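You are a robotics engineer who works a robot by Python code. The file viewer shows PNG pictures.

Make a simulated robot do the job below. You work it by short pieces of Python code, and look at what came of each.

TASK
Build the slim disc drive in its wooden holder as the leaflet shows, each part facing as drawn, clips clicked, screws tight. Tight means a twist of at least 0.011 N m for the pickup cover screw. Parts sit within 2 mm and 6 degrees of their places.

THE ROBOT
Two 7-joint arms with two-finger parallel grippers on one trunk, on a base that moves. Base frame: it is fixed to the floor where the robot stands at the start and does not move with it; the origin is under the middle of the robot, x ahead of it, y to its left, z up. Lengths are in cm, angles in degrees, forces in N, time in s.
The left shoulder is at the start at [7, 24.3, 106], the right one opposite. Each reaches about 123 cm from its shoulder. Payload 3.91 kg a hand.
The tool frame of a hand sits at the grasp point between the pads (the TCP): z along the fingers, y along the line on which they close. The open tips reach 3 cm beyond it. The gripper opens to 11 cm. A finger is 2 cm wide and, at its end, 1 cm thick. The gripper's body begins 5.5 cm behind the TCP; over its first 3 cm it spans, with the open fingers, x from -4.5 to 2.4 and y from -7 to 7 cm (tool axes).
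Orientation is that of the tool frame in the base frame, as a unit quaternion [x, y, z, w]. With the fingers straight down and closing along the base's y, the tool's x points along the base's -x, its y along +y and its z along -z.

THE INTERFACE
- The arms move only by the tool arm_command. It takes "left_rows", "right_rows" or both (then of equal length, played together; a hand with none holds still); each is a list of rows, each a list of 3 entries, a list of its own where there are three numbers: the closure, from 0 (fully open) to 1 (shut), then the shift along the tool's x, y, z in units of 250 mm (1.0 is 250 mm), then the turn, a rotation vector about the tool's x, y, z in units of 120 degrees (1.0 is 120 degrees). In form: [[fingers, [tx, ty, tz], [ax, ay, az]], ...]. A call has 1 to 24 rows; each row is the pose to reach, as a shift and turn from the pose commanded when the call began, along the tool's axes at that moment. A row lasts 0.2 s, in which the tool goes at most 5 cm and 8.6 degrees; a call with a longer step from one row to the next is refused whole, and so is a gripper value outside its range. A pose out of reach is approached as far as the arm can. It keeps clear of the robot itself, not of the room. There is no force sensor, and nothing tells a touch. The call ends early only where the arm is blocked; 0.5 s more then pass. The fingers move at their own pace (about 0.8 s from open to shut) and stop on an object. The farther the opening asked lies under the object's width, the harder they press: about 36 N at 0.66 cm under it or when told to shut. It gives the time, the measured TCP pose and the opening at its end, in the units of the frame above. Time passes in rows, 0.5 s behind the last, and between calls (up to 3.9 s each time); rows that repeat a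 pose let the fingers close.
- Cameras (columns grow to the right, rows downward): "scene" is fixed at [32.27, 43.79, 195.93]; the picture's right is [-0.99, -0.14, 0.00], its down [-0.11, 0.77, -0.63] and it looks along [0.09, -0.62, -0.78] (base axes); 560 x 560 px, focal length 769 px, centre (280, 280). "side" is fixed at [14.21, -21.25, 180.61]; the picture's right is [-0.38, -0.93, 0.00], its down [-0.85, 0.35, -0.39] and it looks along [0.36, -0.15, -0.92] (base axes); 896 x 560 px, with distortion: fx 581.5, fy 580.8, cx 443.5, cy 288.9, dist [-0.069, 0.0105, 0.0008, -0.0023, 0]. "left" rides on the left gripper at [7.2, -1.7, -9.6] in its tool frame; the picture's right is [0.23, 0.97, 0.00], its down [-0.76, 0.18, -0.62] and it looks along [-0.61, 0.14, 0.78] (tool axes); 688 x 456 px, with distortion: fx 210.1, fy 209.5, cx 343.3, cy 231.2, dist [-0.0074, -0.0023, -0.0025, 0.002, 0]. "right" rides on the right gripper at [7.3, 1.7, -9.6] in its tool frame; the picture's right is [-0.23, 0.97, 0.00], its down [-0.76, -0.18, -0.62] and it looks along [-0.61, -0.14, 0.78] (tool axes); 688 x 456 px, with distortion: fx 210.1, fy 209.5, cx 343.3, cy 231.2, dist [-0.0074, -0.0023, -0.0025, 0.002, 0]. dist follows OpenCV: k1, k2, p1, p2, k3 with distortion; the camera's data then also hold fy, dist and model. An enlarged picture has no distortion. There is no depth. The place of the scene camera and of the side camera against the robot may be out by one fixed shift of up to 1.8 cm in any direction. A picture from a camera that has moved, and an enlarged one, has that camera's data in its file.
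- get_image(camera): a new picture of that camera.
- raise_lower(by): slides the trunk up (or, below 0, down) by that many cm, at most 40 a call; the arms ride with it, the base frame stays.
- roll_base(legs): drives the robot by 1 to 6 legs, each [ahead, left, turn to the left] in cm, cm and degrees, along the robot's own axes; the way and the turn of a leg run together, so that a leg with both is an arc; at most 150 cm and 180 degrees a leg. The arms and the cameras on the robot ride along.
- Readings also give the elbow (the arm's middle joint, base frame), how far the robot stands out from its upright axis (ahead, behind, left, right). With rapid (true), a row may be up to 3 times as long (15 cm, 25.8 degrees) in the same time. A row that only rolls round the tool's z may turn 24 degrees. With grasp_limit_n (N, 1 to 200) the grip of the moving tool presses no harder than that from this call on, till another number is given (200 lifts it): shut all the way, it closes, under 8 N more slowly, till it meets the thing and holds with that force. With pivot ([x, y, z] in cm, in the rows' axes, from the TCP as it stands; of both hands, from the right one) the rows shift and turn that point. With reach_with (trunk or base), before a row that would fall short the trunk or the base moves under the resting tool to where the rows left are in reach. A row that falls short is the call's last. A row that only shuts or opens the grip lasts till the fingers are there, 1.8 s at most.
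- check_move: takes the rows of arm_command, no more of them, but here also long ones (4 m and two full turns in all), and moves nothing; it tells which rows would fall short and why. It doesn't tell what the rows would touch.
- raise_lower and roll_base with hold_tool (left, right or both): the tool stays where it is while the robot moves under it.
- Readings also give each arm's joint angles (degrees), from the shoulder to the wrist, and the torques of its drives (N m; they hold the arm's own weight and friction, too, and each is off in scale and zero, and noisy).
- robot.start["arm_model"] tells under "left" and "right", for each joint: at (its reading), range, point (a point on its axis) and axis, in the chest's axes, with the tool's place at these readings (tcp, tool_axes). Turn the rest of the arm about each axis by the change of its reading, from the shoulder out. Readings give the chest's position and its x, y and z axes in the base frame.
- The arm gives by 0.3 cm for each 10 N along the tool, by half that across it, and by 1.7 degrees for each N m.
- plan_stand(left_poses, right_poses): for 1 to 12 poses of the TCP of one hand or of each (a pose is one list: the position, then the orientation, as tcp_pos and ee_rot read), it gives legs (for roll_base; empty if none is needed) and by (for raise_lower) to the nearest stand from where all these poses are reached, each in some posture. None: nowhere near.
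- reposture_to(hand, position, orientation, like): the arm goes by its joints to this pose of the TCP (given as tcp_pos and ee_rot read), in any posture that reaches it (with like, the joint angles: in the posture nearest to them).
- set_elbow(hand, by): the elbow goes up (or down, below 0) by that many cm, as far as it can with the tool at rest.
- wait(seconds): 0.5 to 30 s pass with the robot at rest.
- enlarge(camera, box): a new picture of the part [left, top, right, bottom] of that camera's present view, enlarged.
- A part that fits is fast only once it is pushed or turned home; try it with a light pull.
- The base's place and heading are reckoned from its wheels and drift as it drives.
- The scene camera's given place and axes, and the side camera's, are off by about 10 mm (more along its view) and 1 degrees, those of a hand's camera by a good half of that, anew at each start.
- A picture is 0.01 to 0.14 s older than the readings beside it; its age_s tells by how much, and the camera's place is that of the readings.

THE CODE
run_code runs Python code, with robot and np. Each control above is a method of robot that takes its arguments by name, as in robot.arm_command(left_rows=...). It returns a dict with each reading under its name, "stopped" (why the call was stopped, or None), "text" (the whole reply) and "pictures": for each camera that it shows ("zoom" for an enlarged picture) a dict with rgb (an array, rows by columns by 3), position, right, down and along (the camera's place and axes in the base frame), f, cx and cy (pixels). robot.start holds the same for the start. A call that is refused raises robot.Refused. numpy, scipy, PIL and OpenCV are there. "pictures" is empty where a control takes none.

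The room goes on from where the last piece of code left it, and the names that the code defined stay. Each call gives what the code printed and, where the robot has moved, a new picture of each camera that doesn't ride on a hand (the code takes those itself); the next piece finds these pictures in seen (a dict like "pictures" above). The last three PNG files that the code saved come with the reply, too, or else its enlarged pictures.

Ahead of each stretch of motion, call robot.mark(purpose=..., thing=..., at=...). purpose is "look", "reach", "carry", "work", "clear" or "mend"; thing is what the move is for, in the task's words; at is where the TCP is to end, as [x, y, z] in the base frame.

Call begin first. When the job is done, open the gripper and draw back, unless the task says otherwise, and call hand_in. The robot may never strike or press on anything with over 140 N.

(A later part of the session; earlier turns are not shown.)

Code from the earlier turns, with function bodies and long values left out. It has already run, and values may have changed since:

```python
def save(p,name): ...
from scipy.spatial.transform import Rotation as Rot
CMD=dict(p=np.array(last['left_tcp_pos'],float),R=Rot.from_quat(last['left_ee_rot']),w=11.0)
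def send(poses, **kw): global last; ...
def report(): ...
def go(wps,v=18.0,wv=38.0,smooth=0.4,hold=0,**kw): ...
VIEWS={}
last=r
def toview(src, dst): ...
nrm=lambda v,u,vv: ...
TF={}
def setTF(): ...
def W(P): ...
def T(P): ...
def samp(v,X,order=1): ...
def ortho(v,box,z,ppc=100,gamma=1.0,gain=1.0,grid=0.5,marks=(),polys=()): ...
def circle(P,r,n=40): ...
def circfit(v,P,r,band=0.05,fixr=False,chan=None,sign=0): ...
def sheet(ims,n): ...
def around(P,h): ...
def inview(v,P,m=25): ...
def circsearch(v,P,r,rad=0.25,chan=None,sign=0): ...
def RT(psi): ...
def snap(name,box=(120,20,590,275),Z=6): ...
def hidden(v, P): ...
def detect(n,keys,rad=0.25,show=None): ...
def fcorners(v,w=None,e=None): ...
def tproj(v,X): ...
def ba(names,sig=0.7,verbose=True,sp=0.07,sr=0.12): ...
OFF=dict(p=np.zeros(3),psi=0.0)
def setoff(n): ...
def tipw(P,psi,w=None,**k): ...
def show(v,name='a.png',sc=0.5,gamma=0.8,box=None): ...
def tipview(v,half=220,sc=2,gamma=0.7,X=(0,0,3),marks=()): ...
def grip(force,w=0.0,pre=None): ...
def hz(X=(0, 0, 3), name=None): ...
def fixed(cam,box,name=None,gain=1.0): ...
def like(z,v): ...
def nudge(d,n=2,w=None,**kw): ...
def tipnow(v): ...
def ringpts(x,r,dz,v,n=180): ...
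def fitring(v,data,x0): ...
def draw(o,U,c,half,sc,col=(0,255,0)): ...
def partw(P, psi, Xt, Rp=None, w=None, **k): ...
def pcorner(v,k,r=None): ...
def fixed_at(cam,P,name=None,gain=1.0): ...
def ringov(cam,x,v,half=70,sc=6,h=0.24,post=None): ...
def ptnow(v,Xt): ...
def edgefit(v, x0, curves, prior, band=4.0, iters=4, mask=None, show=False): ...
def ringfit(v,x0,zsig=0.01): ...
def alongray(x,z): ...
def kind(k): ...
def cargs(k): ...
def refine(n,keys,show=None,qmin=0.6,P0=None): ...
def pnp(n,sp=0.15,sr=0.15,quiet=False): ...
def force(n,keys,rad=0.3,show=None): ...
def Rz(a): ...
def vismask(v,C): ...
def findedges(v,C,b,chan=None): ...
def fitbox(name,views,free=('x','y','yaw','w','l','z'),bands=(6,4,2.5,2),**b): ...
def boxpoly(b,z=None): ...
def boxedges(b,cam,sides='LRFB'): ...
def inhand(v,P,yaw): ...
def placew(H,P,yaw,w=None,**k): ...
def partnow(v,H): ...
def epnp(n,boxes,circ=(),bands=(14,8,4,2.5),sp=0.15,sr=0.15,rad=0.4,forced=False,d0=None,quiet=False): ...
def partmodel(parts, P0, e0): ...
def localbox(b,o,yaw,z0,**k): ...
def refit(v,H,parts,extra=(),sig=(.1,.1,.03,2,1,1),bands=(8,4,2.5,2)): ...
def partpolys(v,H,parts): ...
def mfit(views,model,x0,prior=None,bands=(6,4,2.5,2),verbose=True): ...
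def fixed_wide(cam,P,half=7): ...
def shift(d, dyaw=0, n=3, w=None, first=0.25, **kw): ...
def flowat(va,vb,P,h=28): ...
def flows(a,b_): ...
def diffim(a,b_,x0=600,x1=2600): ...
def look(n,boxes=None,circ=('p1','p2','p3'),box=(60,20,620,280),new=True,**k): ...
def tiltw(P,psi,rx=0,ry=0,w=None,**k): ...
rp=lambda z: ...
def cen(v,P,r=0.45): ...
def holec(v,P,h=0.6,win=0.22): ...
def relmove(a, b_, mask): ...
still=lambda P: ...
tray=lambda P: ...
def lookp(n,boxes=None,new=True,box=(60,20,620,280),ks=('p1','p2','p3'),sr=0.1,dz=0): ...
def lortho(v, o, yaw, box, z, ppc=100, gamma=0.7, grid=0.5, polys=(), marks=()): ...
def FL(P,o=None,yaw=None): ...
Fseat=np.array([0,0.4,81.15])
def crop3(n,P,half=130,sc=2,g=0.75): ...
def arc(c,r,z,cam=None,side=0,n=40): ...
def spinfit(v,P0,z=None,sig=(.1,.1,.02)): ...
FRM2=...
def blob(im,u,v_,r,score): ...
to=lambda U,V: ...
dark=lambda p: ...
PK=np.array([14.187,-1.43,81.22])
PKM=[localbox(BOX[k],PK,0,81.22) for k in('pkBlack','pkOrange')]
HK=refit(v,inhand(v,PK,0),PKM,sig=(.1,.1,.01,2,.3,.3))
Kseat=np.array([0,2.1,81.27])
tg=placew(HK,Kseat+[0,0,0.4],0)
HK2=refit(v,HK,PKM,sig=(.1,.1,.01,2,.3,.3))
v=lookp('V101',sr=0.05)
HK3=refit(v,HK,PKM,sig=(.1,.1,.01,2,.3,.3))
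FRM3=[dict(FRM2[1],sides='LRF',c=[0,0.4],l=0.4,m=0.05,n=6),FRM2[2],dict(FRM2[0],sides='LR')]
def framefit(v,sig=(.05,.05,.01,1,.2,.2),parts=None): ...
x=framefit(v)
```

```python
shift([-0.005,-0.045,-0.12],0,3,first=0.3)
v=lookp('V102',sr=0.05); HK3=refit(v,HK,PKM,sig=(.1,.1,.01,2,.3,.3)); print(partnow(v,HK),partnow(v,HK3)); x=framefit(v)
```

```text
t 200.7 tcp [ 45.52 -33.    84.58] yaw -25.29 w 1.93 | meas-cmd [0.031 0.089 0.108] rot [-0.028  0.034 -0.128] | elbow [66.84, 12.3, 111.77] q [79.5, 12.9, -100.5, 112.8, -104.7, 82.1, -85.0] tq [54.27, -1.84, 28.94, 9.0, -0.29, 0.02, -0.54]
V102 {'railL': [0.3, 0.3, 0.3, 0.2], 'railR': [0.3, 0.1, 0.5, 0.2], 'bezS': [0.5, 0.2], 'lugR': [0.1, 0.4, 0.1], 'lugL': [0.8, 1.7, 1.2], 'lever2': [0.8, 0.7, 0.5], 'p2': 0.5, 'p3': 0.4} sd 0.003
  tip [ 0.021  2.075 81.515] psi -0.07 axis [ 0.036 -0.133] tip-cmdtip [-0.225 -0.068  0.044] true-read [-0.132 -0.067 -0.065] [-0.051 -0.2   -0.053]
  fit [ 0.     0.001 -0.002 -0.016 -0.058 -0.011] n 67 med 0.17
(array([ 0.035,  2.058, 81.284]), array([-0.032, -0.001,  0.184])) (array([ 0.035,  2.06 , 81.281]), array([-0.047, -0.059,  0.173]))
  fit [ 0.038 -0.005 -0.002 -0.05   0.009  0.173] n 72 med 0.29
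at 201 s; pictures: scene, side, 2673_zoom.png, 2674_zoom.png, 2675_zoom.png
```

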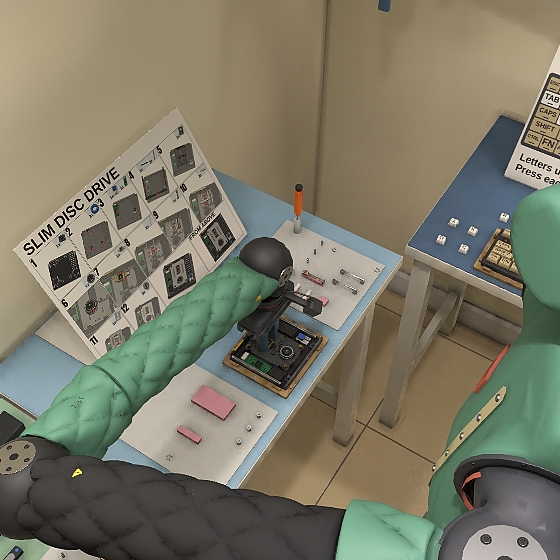

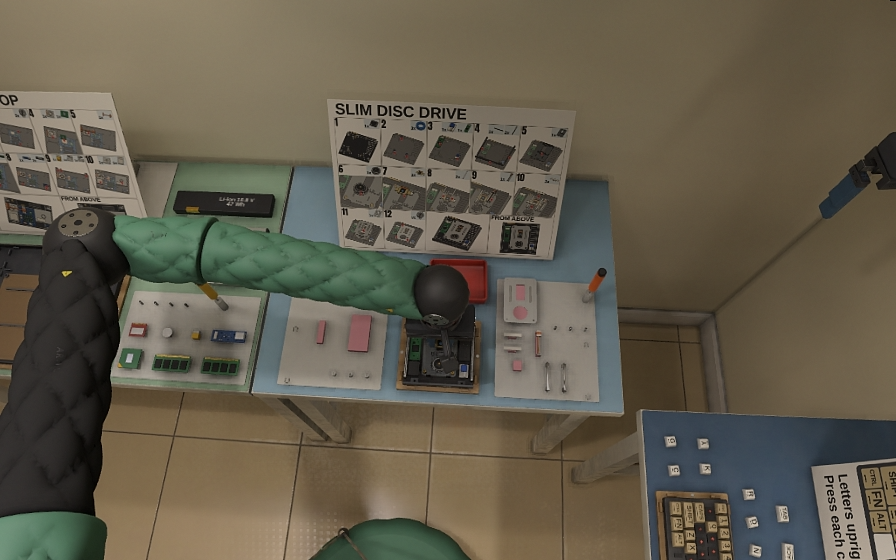

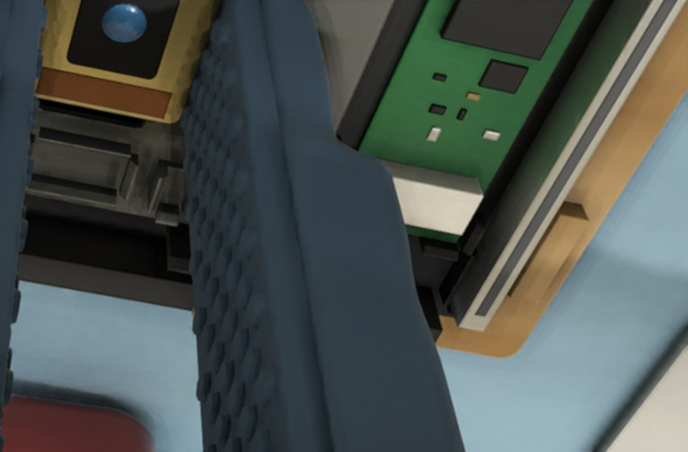

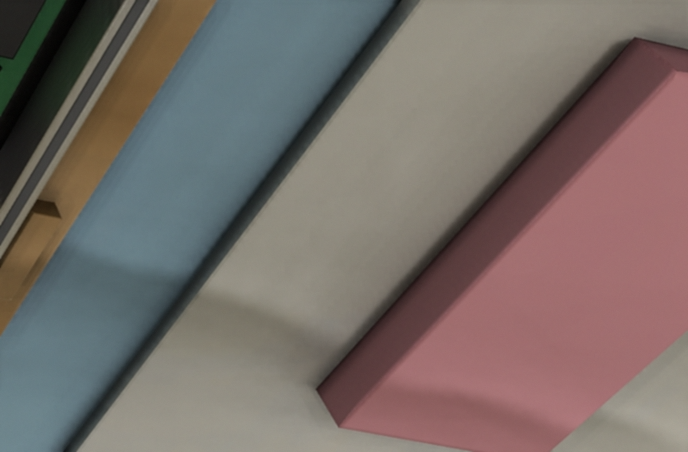

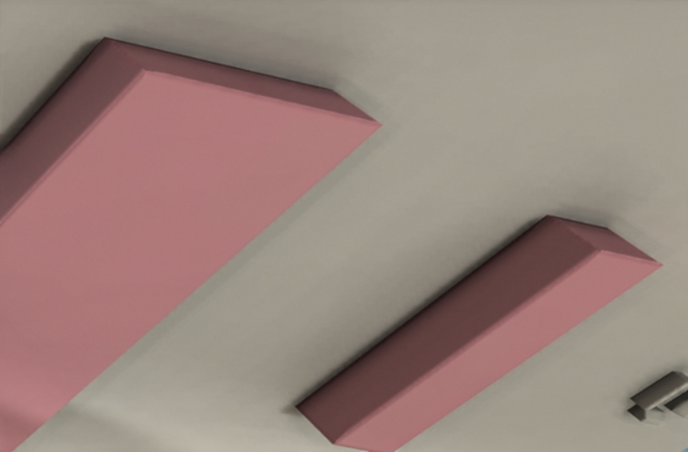

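```python
robot.mark(purpose='clear',thing='pickup',at=list(map(float,CMD['p']+[0,0,1.2])))
p0,R0=CMD['p']+TF['R'].apply([0,0.015,0]),CMD['R']
send([(p0,R0,2.45),(p0+[0,0,0.08],R0,2.45)]); report()
v=lookp('V103',sr=0.05); HK4=refit(v,inhand(v,[0.035,2.07,81.28],0),PKM,sig=(.1,.1,.1,2,1,1)); print(partnow(v,HK4)); x=framefit(v)
RVS=[VIEWS[n] for n in('V63s','V68s','V73s','V91s','V98','V99')]
save(sheet([ortho(v_,(18.3,-6.5,23.8,0.5),81.2,100,0.9) for v_ in RVS],3),'a.png')
```

```text
t 201.5 tcp [ 45.56 -32.96  84.63] yaw -25.29 w 2.44 | meas-cmd [0.057 0.135 0.078] rot [-0.028  0.034 -0.128] | elbow [66.96, 11.96, 111.78] q [79.6, 12.8, -100.4, 112.8, -104.5, 82.2, -85.0] tq [53.87, -2.87, 27.86, 9.86, -0.42, 0.31, -0.48]
V103 {'gold': [0.5], 'railL': [0.2, 0.3, 0.2], 'railR': [0.3, 0.1, 0.4, 0.0], 'bezS': [0.5, 0.2], 'lugR': [0.4, 0.4, 0.0], 'lugL': [0.8, 1.7, 1.3], 'lever2': [0.9, 0.7, None], 'p2': 0.5, 'p3': 0.5} sd 0.004
  tip [ 0.069  2.101 81.612] psi -0.07 axis [ 0.001 -0.178] tip-cmdtip [-0.178 -0.057  0.06 ] true-read [-0.029 -0.058 -0.018] [-0.001 -0.174 -0.05 ]
  fit [-0.022  0.053 -0.088  0.047 -0.182  0.483] n 79 med 0.16
(array([ 0.013,  2.123, 81.192]), array([ 0.047, -0.182,  0.483]))
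  fit [ 0.036 -0.005 -0.012 -0.067 -0.112  0.161] n 69 med 0.42
at 202 s; pictures: scene, side, a.png
```

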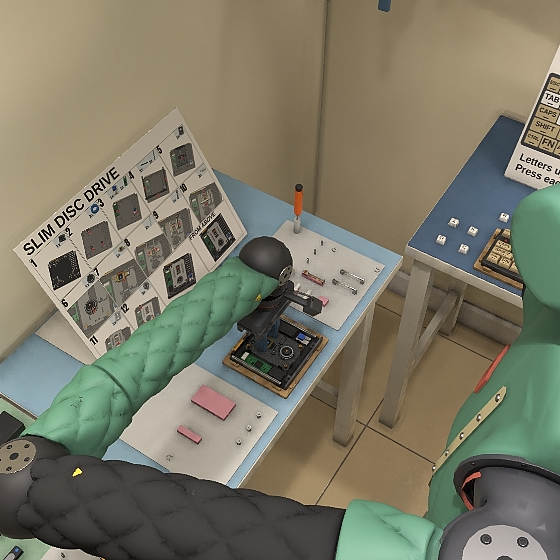

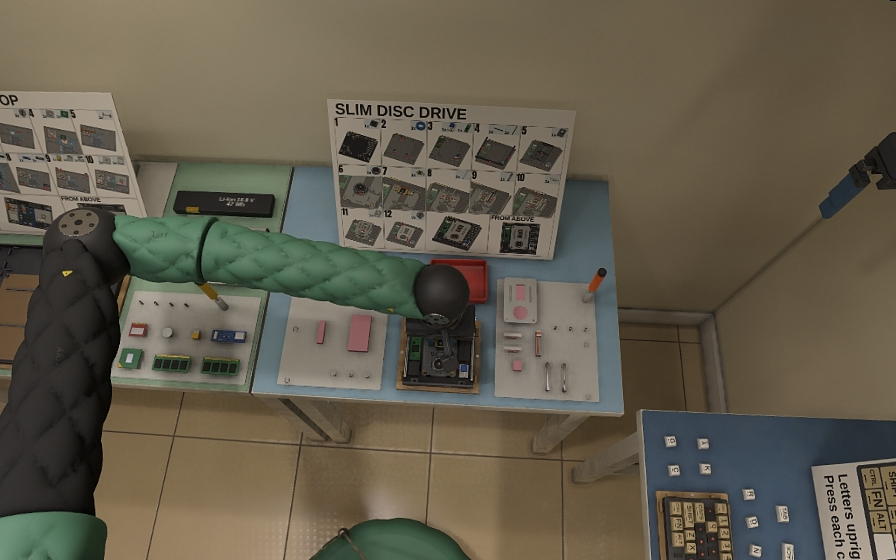

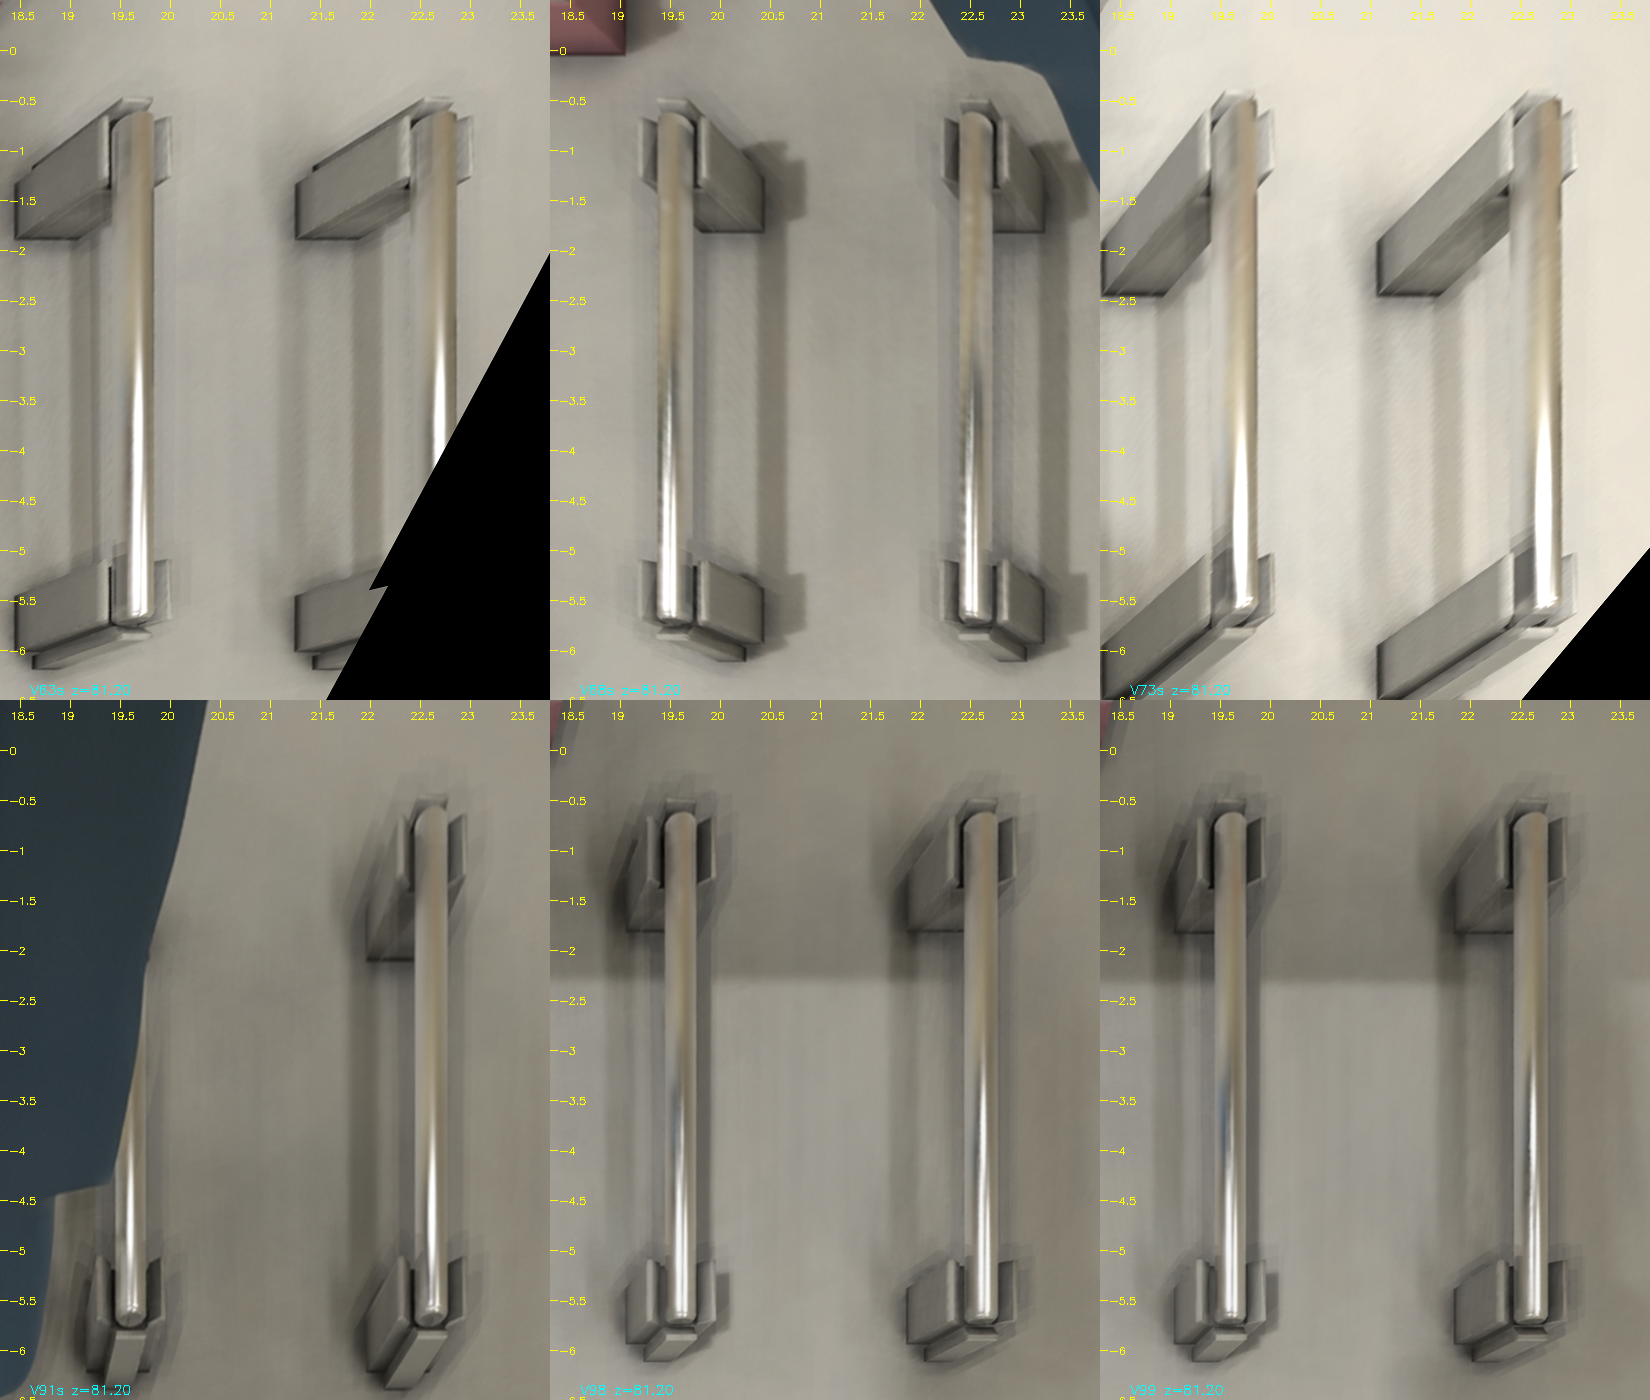

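```python
def rodedges(P,yaw,cam,r=0.15,y0=-1.7,y1=1.7,n=24,pitch=0):
    R=Rot.from_euler('zx',[yaw,pitch],degrees=True); ax=R.apply([0,1,0]); out=[]
    c=np.array(cam)-P; c-=ax*(c@ax); nn=np.cross(ax,c); nn/=np.linalg.norm(nn)
    for s in(-1,1): out.append(P+s*r*nn+np.linspace(y0,y1,n)[:,None]*ax)
    return out
RODS=[]
for x_ in(19.6,22.6):
    x0=[x_,81.21,0]; x=mfit(RVS,lambda x,c:rodedges(np.array([x[0],-3.22,x[1]]),x[2],c),x0,prior=lambda x:(x-x0)/np.array([.1,.1,1]),bands=(4,2.5,2))
    RODS.append((np.array([x[0],-3.22,x[1]]),x[2]))
p0=CMD['p'].copy(); OFF['p']=np.array([-0.13,-0.06,0.03]); OFF['psi']=-0.1
P,yw=RODS[0]; tg=tipw(P+[0,0,0.55],yw,0.9)
robot.mark(purpose='reach',thing='guide rod',at=list(map(float,tg['p'])))
go([dict(p=p0+[0,0,1.6],v=7),tipw(P+[-0.5,0.1,2.0],yw,0.9),dict(tg,v=5)])
v=snap('V104',(60,20,620,280)); epnp('V104',['matR'],['wr'],sr=0.08)
x0=[P[0],P[2],0]; x=mfit([v],lambda x,c:rodedges(np.array([x[0],-3.22,x[1]]),x[2],c),x0,prior=lambda x:(x-x0)/np.array([.1,.001,1]),bands=(4,2.5,2))
FS=fixed_wide('side',[0,0.5,81.3]); FC=fixed_wide('scene',[0,0.5,81.3])
save(tipview(v,260),'a.png'); save(sheet([FS['rgb'],FC['rgb']],2),'b.png')
```

```text
fit [19.586 81.244  0.003] n 232 med 0.26
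  fit [22.582 81.244  0.055] n 260 med 0.28
t 204.7 tcp [ 32.45 -48.33  84.87] yaw -25.29 w 0.99 | meas-cmd [0.083 0.095 0.106] rot [-0.249 -0.062 -0.123] | elbow [59.94, -6.07, 109.67] q [77.1, -8.0, -99.4, 100.0, -104.6, 84.6, -77.1] tq [49.63, -5.58, 29.12, 9.2, -0.51, 0.25, -0.4]
V104 {'matR': [0.2, 0.1, 0.1], 'wr': 3.1} sd 0.013
  tip [19.626 -3.199 81.759] psi -0.06 axis [0.216 0.138] tip-cmdtip [-0.089 -0.039 -0.004] true-read [ 0.021 -0.081 -0.111] [-0.006  0.029 -0.043]
  fit [19.591 81.244  0.008] n 41 med 0.06
at 205 s; pictures: scene, side, a.png, b.png
```

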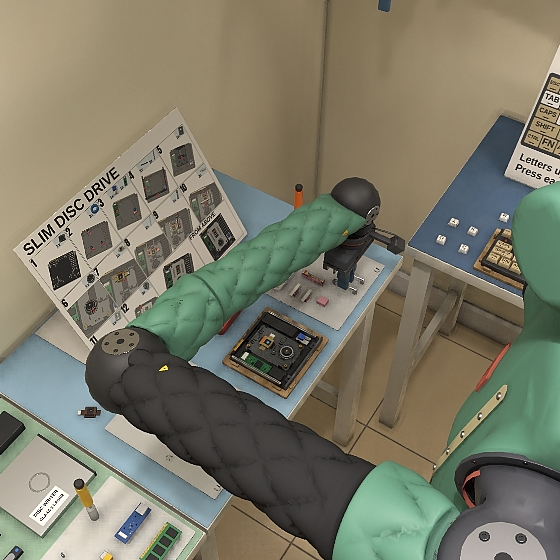

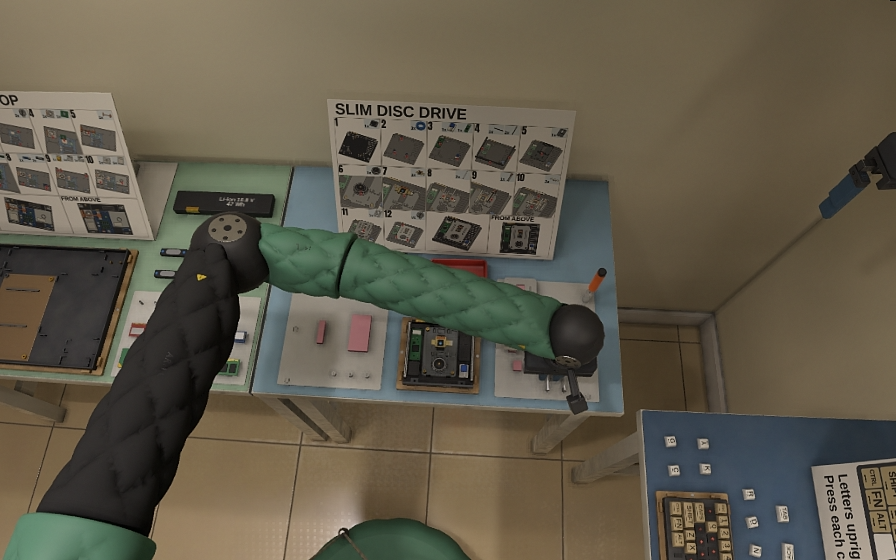

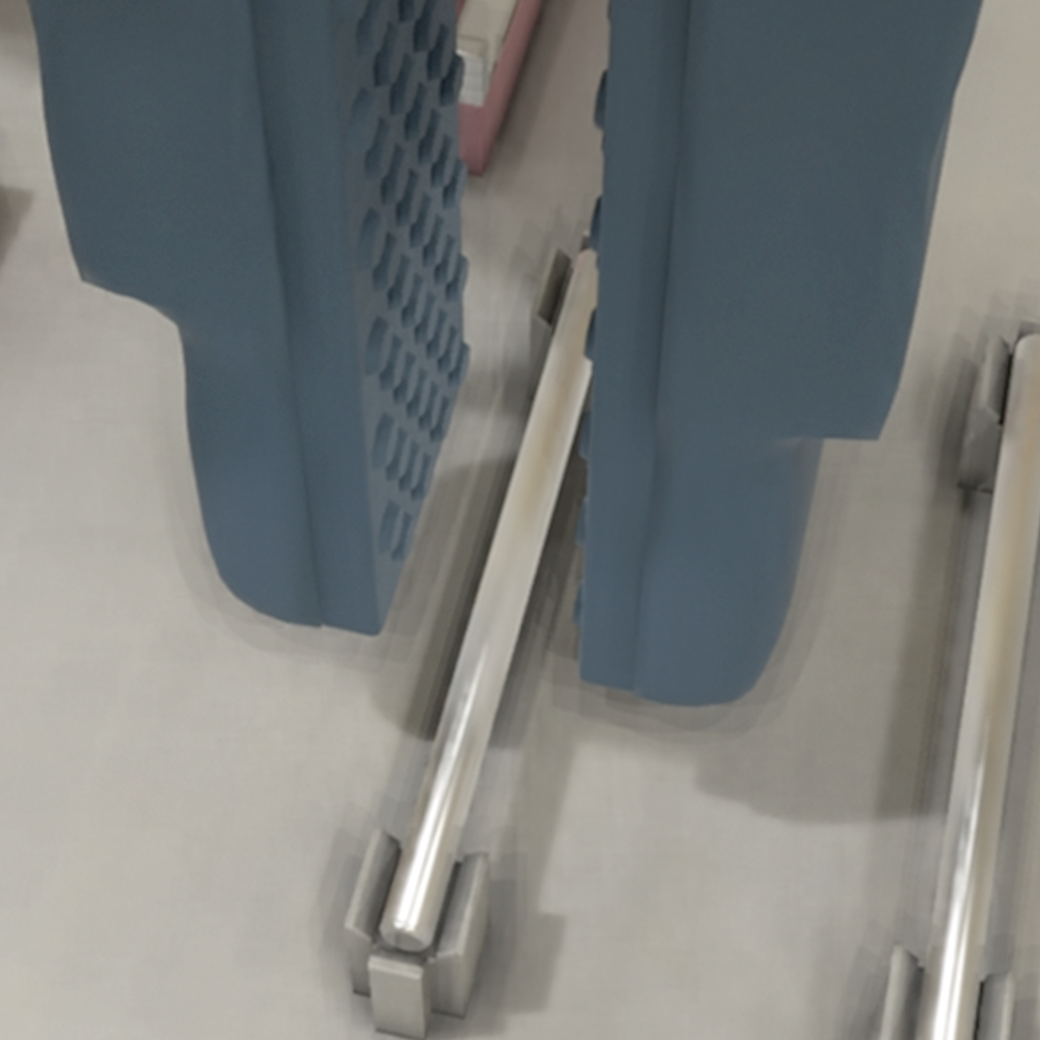

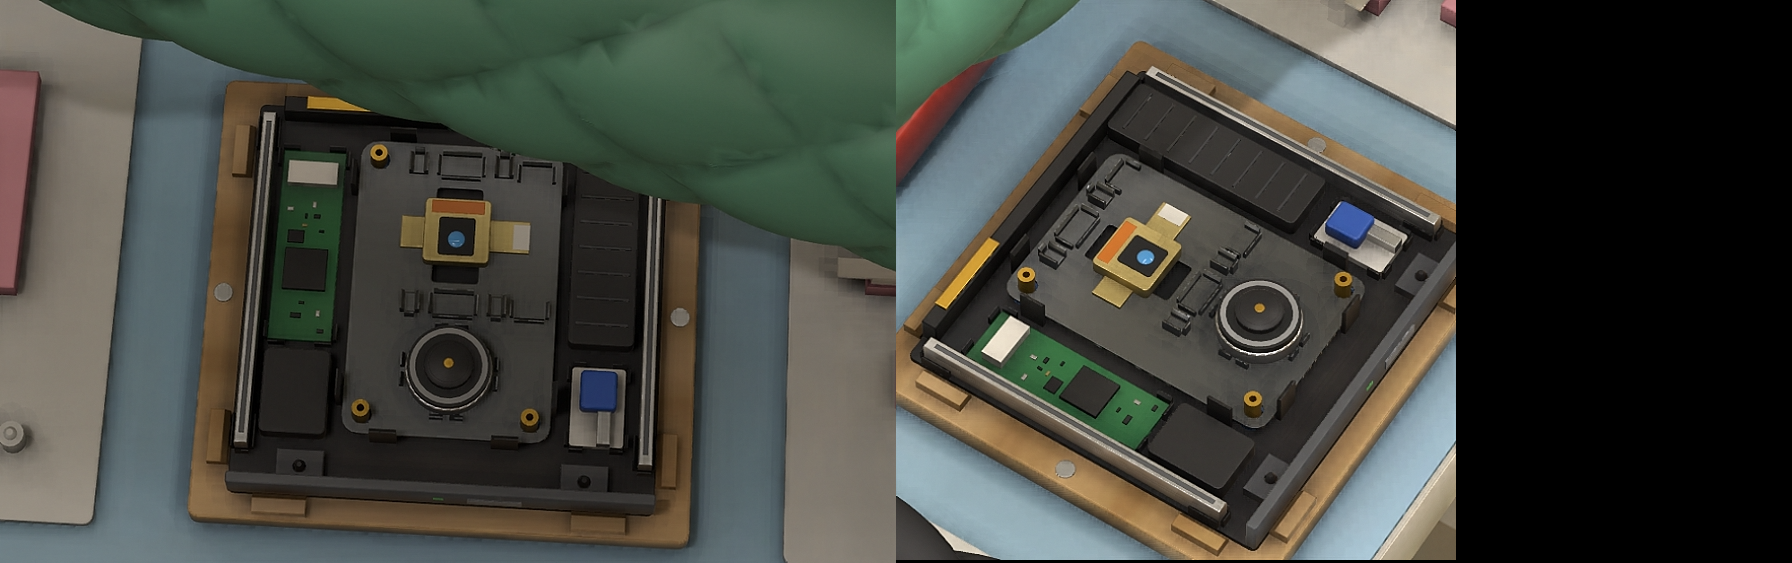

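```python
robot.mark(purpose='reach',thing='guide rod',at=list(map(float,CMD['p']-[0,0,0.66])))
shift([-0.04,-0.03,-0.67],0,3,w=0.75)
send([(CMD['p'],CMD['R'],0.08)],grasp_limit_n=10); report()
v=snap('V105',(60,20,620,280)); epnp('V105',['matR'],['wr'],sr=0.08)
x0=[19.59,81.244,0]; x=mfit([v],lambda x,c:rodedges(np.array([x[0],-3.22,x[1]]),x[2],c,y0=-1.8,y1=-0.6),x0,prior=lambda x:(x-x0)/np.array([.1,.001,.2]),bands=(4,2.5,2))
HD=inhand(v,[x[0],-3.235,81.244],x[2]); print(HD[0])
save(sheet([tipview(v,260,1),ortho(v,(18.6,-6.3,20.6,-3.7),81.24,200,0.9)],2),'a.png')
```

```text
t 205.8 tcp [ 32.4  -48.33  84.31] yaw -25.18 w 0.99 | meas-cmd [0.043 0.046 0.216] rot [-0.087  0.137 -0.011] | elbow [59.55, -5.82, 109.53] q [76.8, -8.0, -99.8, 99.8, -104.7, 84.3, -77.2] tq [51.58, -6.14, 29.02, 8.58, -0.15, 0.29, -0.36]
t 207.0 tcp [ 32.41 -48.33  84.29] yaw -25.18 w 0.21 | meas-cmd [0.053 0.046 0.196] rot [ 0.162  0.199 -0.011] | elbow [59.78, -6.14, 109.2] q [76.8, -8.0, -99.8, 99.7, -104.5, 84.4, -77.3] tq [50.7, -5.99, 29.25, 8.34, -0.4, -0.07, -0.39]
V105 {'matR': [0.3, 0.0, 0.0], 'wr': 3.2} sd 0.013
  tip [19.544 -3.229 81.17 ] psi -0.05 axis [-0.046 -0.231] tip-cmdtip [-0.132 -0.039  0.076] true-read [-0.065 -0.055 -0.12 ] [-0.022 -0.009 -0.138]
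  fit [19.561 81.244 -0.016] n 28 med 0.03
[ 0.007 -0.017  2.926]
at 207 s; pictures: scene, side, a.png
```

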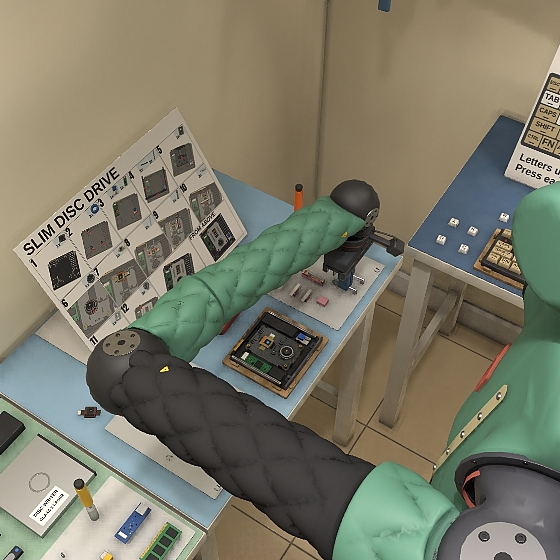

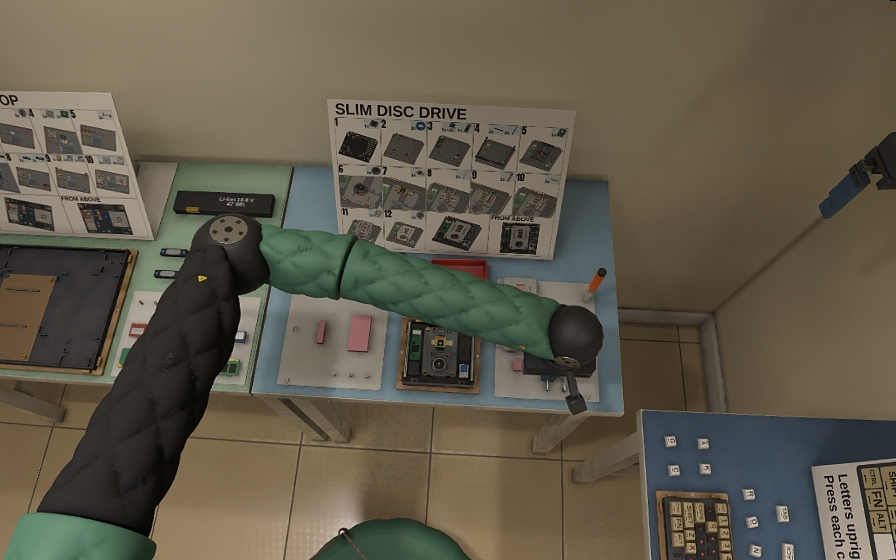

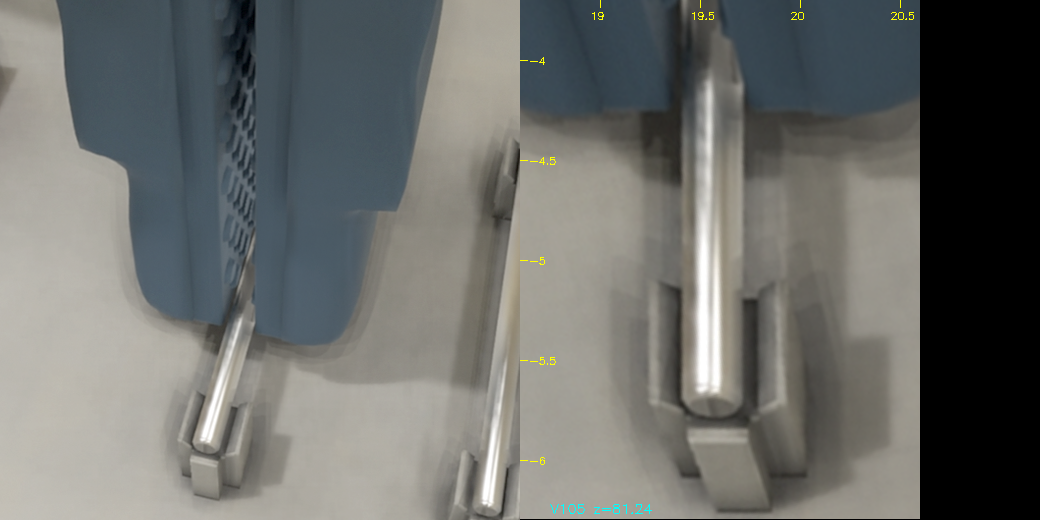

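```python
Dseat=np.array([-1.3+0.037,2.095,81.57]); 
OFF['p']=np.array([-0.2,-0.06,0.04]); OFF['psi']=-0.1
tg=placew(HD,Dseat+[0,0,0.6],0)
robot.mark(purpose='carry',thing='left guide rod to its seats',at=list(map(float,tg['p'])))
nudge([0,0,0.3],2)
v=snap('V106',(60,20,620,280))
print(flowat(VIEWS['V105'],v,[19.56,-5.68,81.3],9),last['left_width'])
save(sheet([tipview(VIEWS[n],120,3,X=(2.0,0,3)) for n in('V105','V106')],2),'a.png')
```

```text
t 207.5 tcp [ 32.31 -48.29  84.57] yaw -25.18 w 0.21 | meas-cmd [-0.047  0.086  0.176] rot [ 0.162  0.199 -0.011] | elbow [59.78, -6.31, 109.55] q [77.0, -8.1, -99.6, 99.8, -104.4, 84.5, -77.3] tq [50.09, -6.02, 28.95, 8.51, -0.26, 0.41, -0.52]
[ 0.345 -1.201] 0.21
at 208 s; pictures: scene, side, a.png
```

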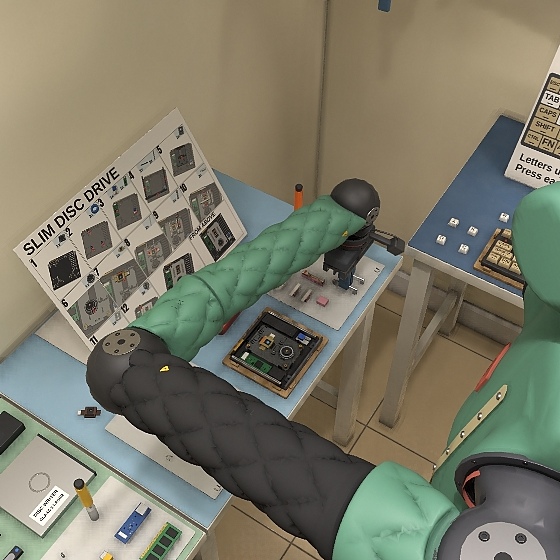

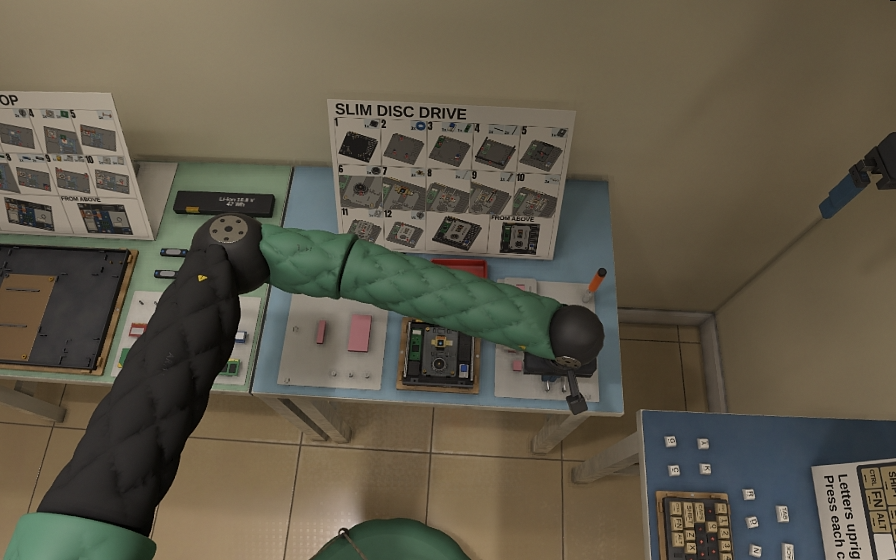

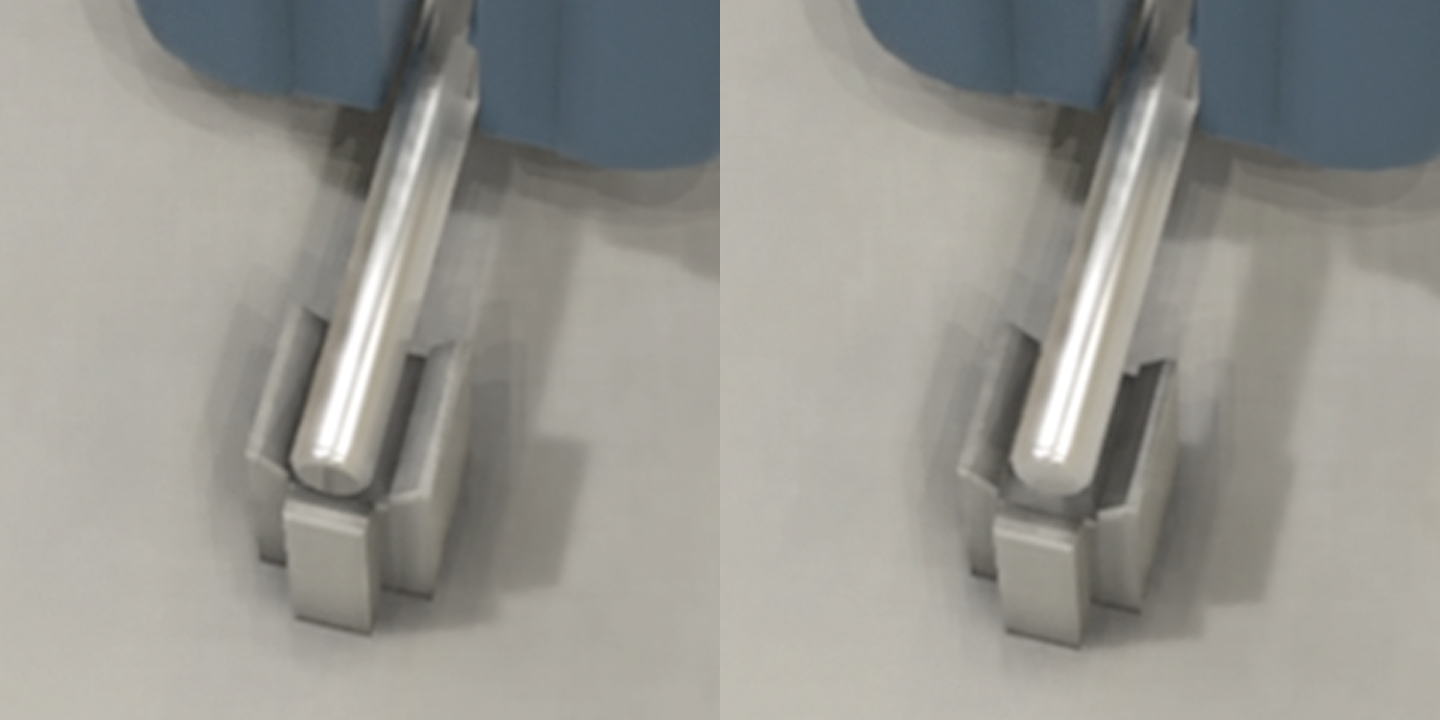

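```python
go([dict(p=CMD['p']+[0,0,1.7],v=7),placew(HD,Dseat+[0.4,-0.1,1.6],0,v=15),dict(tg,v=4)])
v=lookp('V107',sr=0.05); P,e=partnow(v,HD); print(P,e,flowat(VIEWS['V105'],v,[19.56,-5.6,81.3],6))
x=framefit(v)
Rf=Rot.from_euler('zyx',e,degrees=True); endc=lambda y:np.array([P+Rf.apply([0.15*np.cos(a),y,0.15*np.sin(a)]) for a in np.linspace(0,6.28,24)])
seatp=boxpoly(dict(c=[-1.3+x[0],2.1+x[1]],yaw=x[3],w=0.3,l=5.0,z=81.72))
save(sheet([ortho(v,(-2.4,-1.2,-0.2,1.6),81.72,300,0.7,polys=[endc(-2.5)]),ortho(v,(-2.4,-1.2,-0.2,1.6),81.72,300,0.7,polys=[seatp]),ortho(VIEWS['V101'],(-2.4,-1.2,-0.2,1.6),81.72,300,0.7,polys=[seatp])],3),'a.png')
```

```text
t 210.2 tcp [ 45.95 -31.6   85.17] yaw -25.18 w 0.21 | meas-cmd [-0.117  0.299  0.114] rot [0.022 0.009 0.022] | elbow [66.87, 13.69, 112.43] q [80.1, 14.2, -100.4, 114.0, -104.4, 82.2, -85.2] tq [54.64, -2.52, 28.69, 8.88, -0.17, 0.24, -0.32]
V107 {'railL': [0.4, 0.4, 0.2, 0.2], 'railR': [0.2, 0.2, 0.5, 0.2], 'bezS': [0.4, 0.1], 'lugR': [0.2, 0.2, 0.0], 'lugL': [0.6, 1.6, 1.2], 'lever2': [0.7, 0.7, 0.5], 'p2': 0.6, 'p3': 0.3} sd 0.004
  tip [-1.219  2.073 82.179] psi -0.03 axis [-0.055 -0.061] tip-cmdtip [-0.139 -0.088  0.124] true-read [0.082 0.136 0.009] [-0.087 -0.167 -0.123]
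[-1.202  2.066 82.254] [-0.001  0.009  0.171] [-10.481  35.017]
  fit [ 0.039 -0.005 -0.014 -0.015  0.007  0.139] n 72 med 0.29
at 210 s; pictures: scene, side, a.png
```

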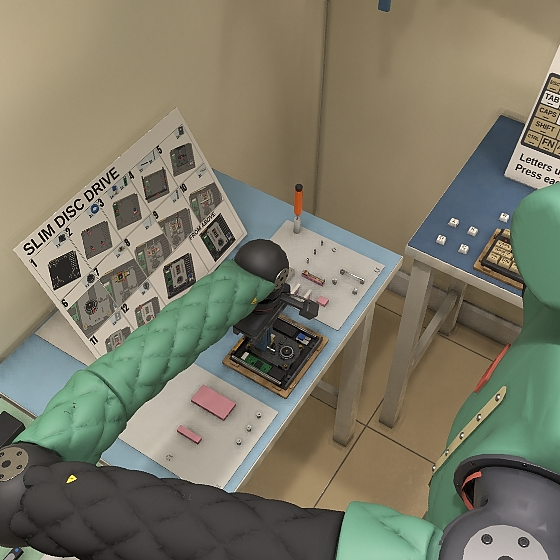

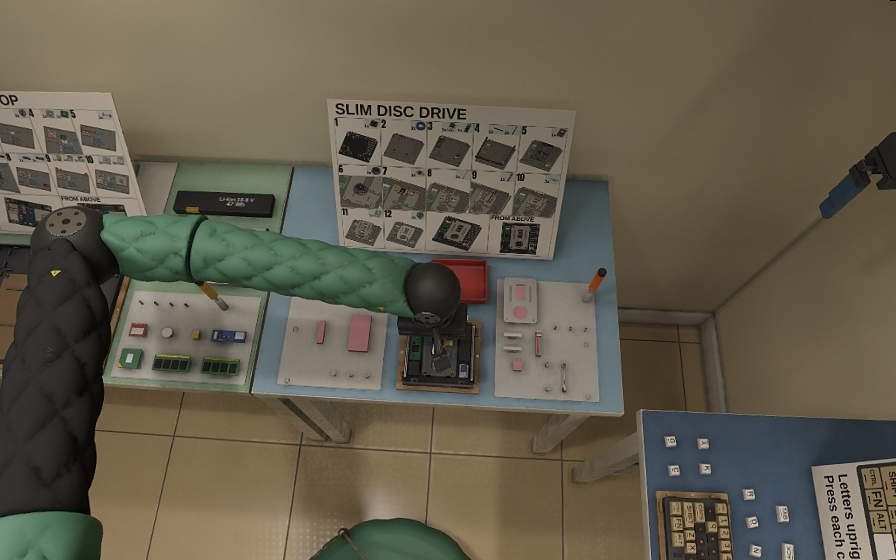

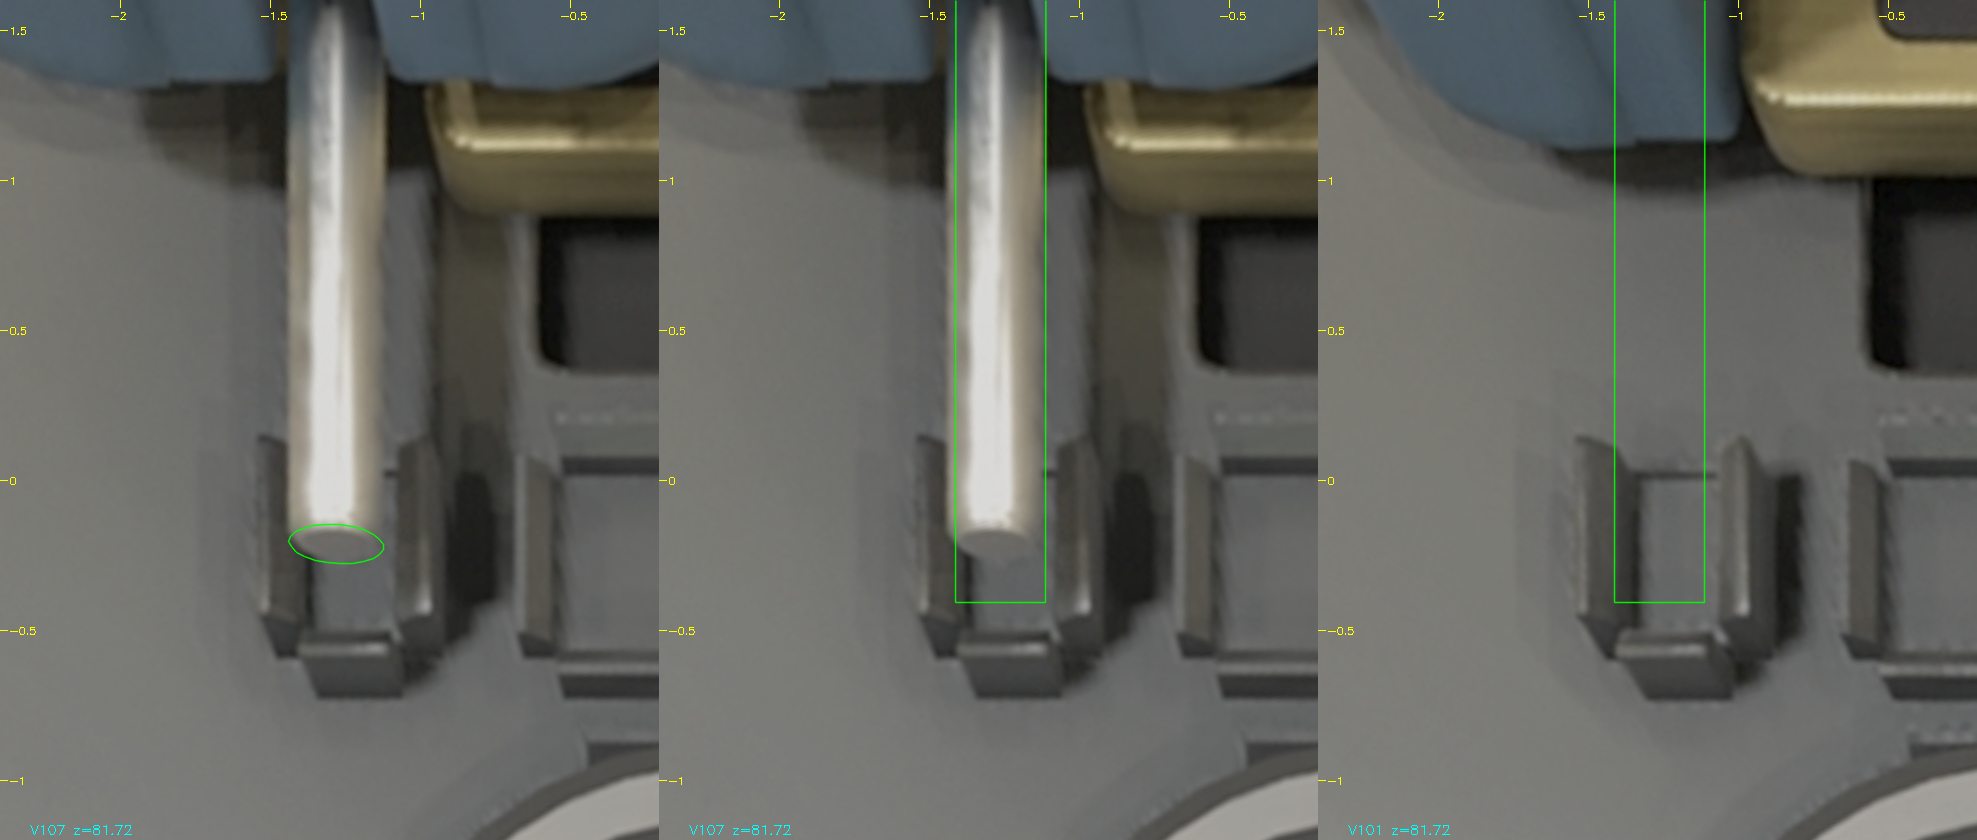

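```python
robot.mark(purpose='carry',thing='left guide rod into its seats',at=list(map(float,CMD['p']-[0,0,0.36])))
shift([-0.05,0.025,-0.35],0,3,first=0.4)
v=lookp('V108',sr=0.05); P,e=partnow(v,HD); print(P,e)
Rf=Rot.from_euler('zyx',e,degrees=True)
save(sheet([ortho(v,(-2.4,-1.2,-0.2,1.6),81.62,300,0.7,polys=[endc(-2.5)]),ortho(v,(-2.4,-1.2,-0.2,1.6),81.62,300,0.7)],2),'a.png')
```

```text
t 210.9 tcp [ 46.2  -31.69  84.9 ] yaw -25.18 w 0.21 | meas-cmd [0.089 0.175 0.194] rot [0.022 0.009 0.022] | elbow [66.77, 13.39, 112.38] q [79.9, 14.3, -100.6, 113.9, -104.6, 82.1, -85.3] tq [53.86, -2.39, 28.32, 7.52, -0.29, -0.04, -0.47]
V108 {'railL': [0.4, 0.4, 0.3, 0.2], 'railR': [0.2, 0.2, 0.5, 0.3], 'bezS': [0.5, 0.0], 'lugR': [0.2, 0.3, 0.0], 'lugL': [0.7, 1.7, 1.2], 'lever2': [0.9, 0.8, 0.5], 'p2': 0.6, 'p3': 0.3} sd 0.003
  tip [-1.335  2.146 81.859] psi -0.02 axis [-0.068 -0.059] tip-cmdtip [-0.205 -0.041  0.153] true-read [-0.008 -0.056 -0.041] [-0.075 -0.174 -0.109]
[-1.318  2.139 81.933] [0.013 0.022 0.172]
at 211 s; pictures: scene, side, a.png
```

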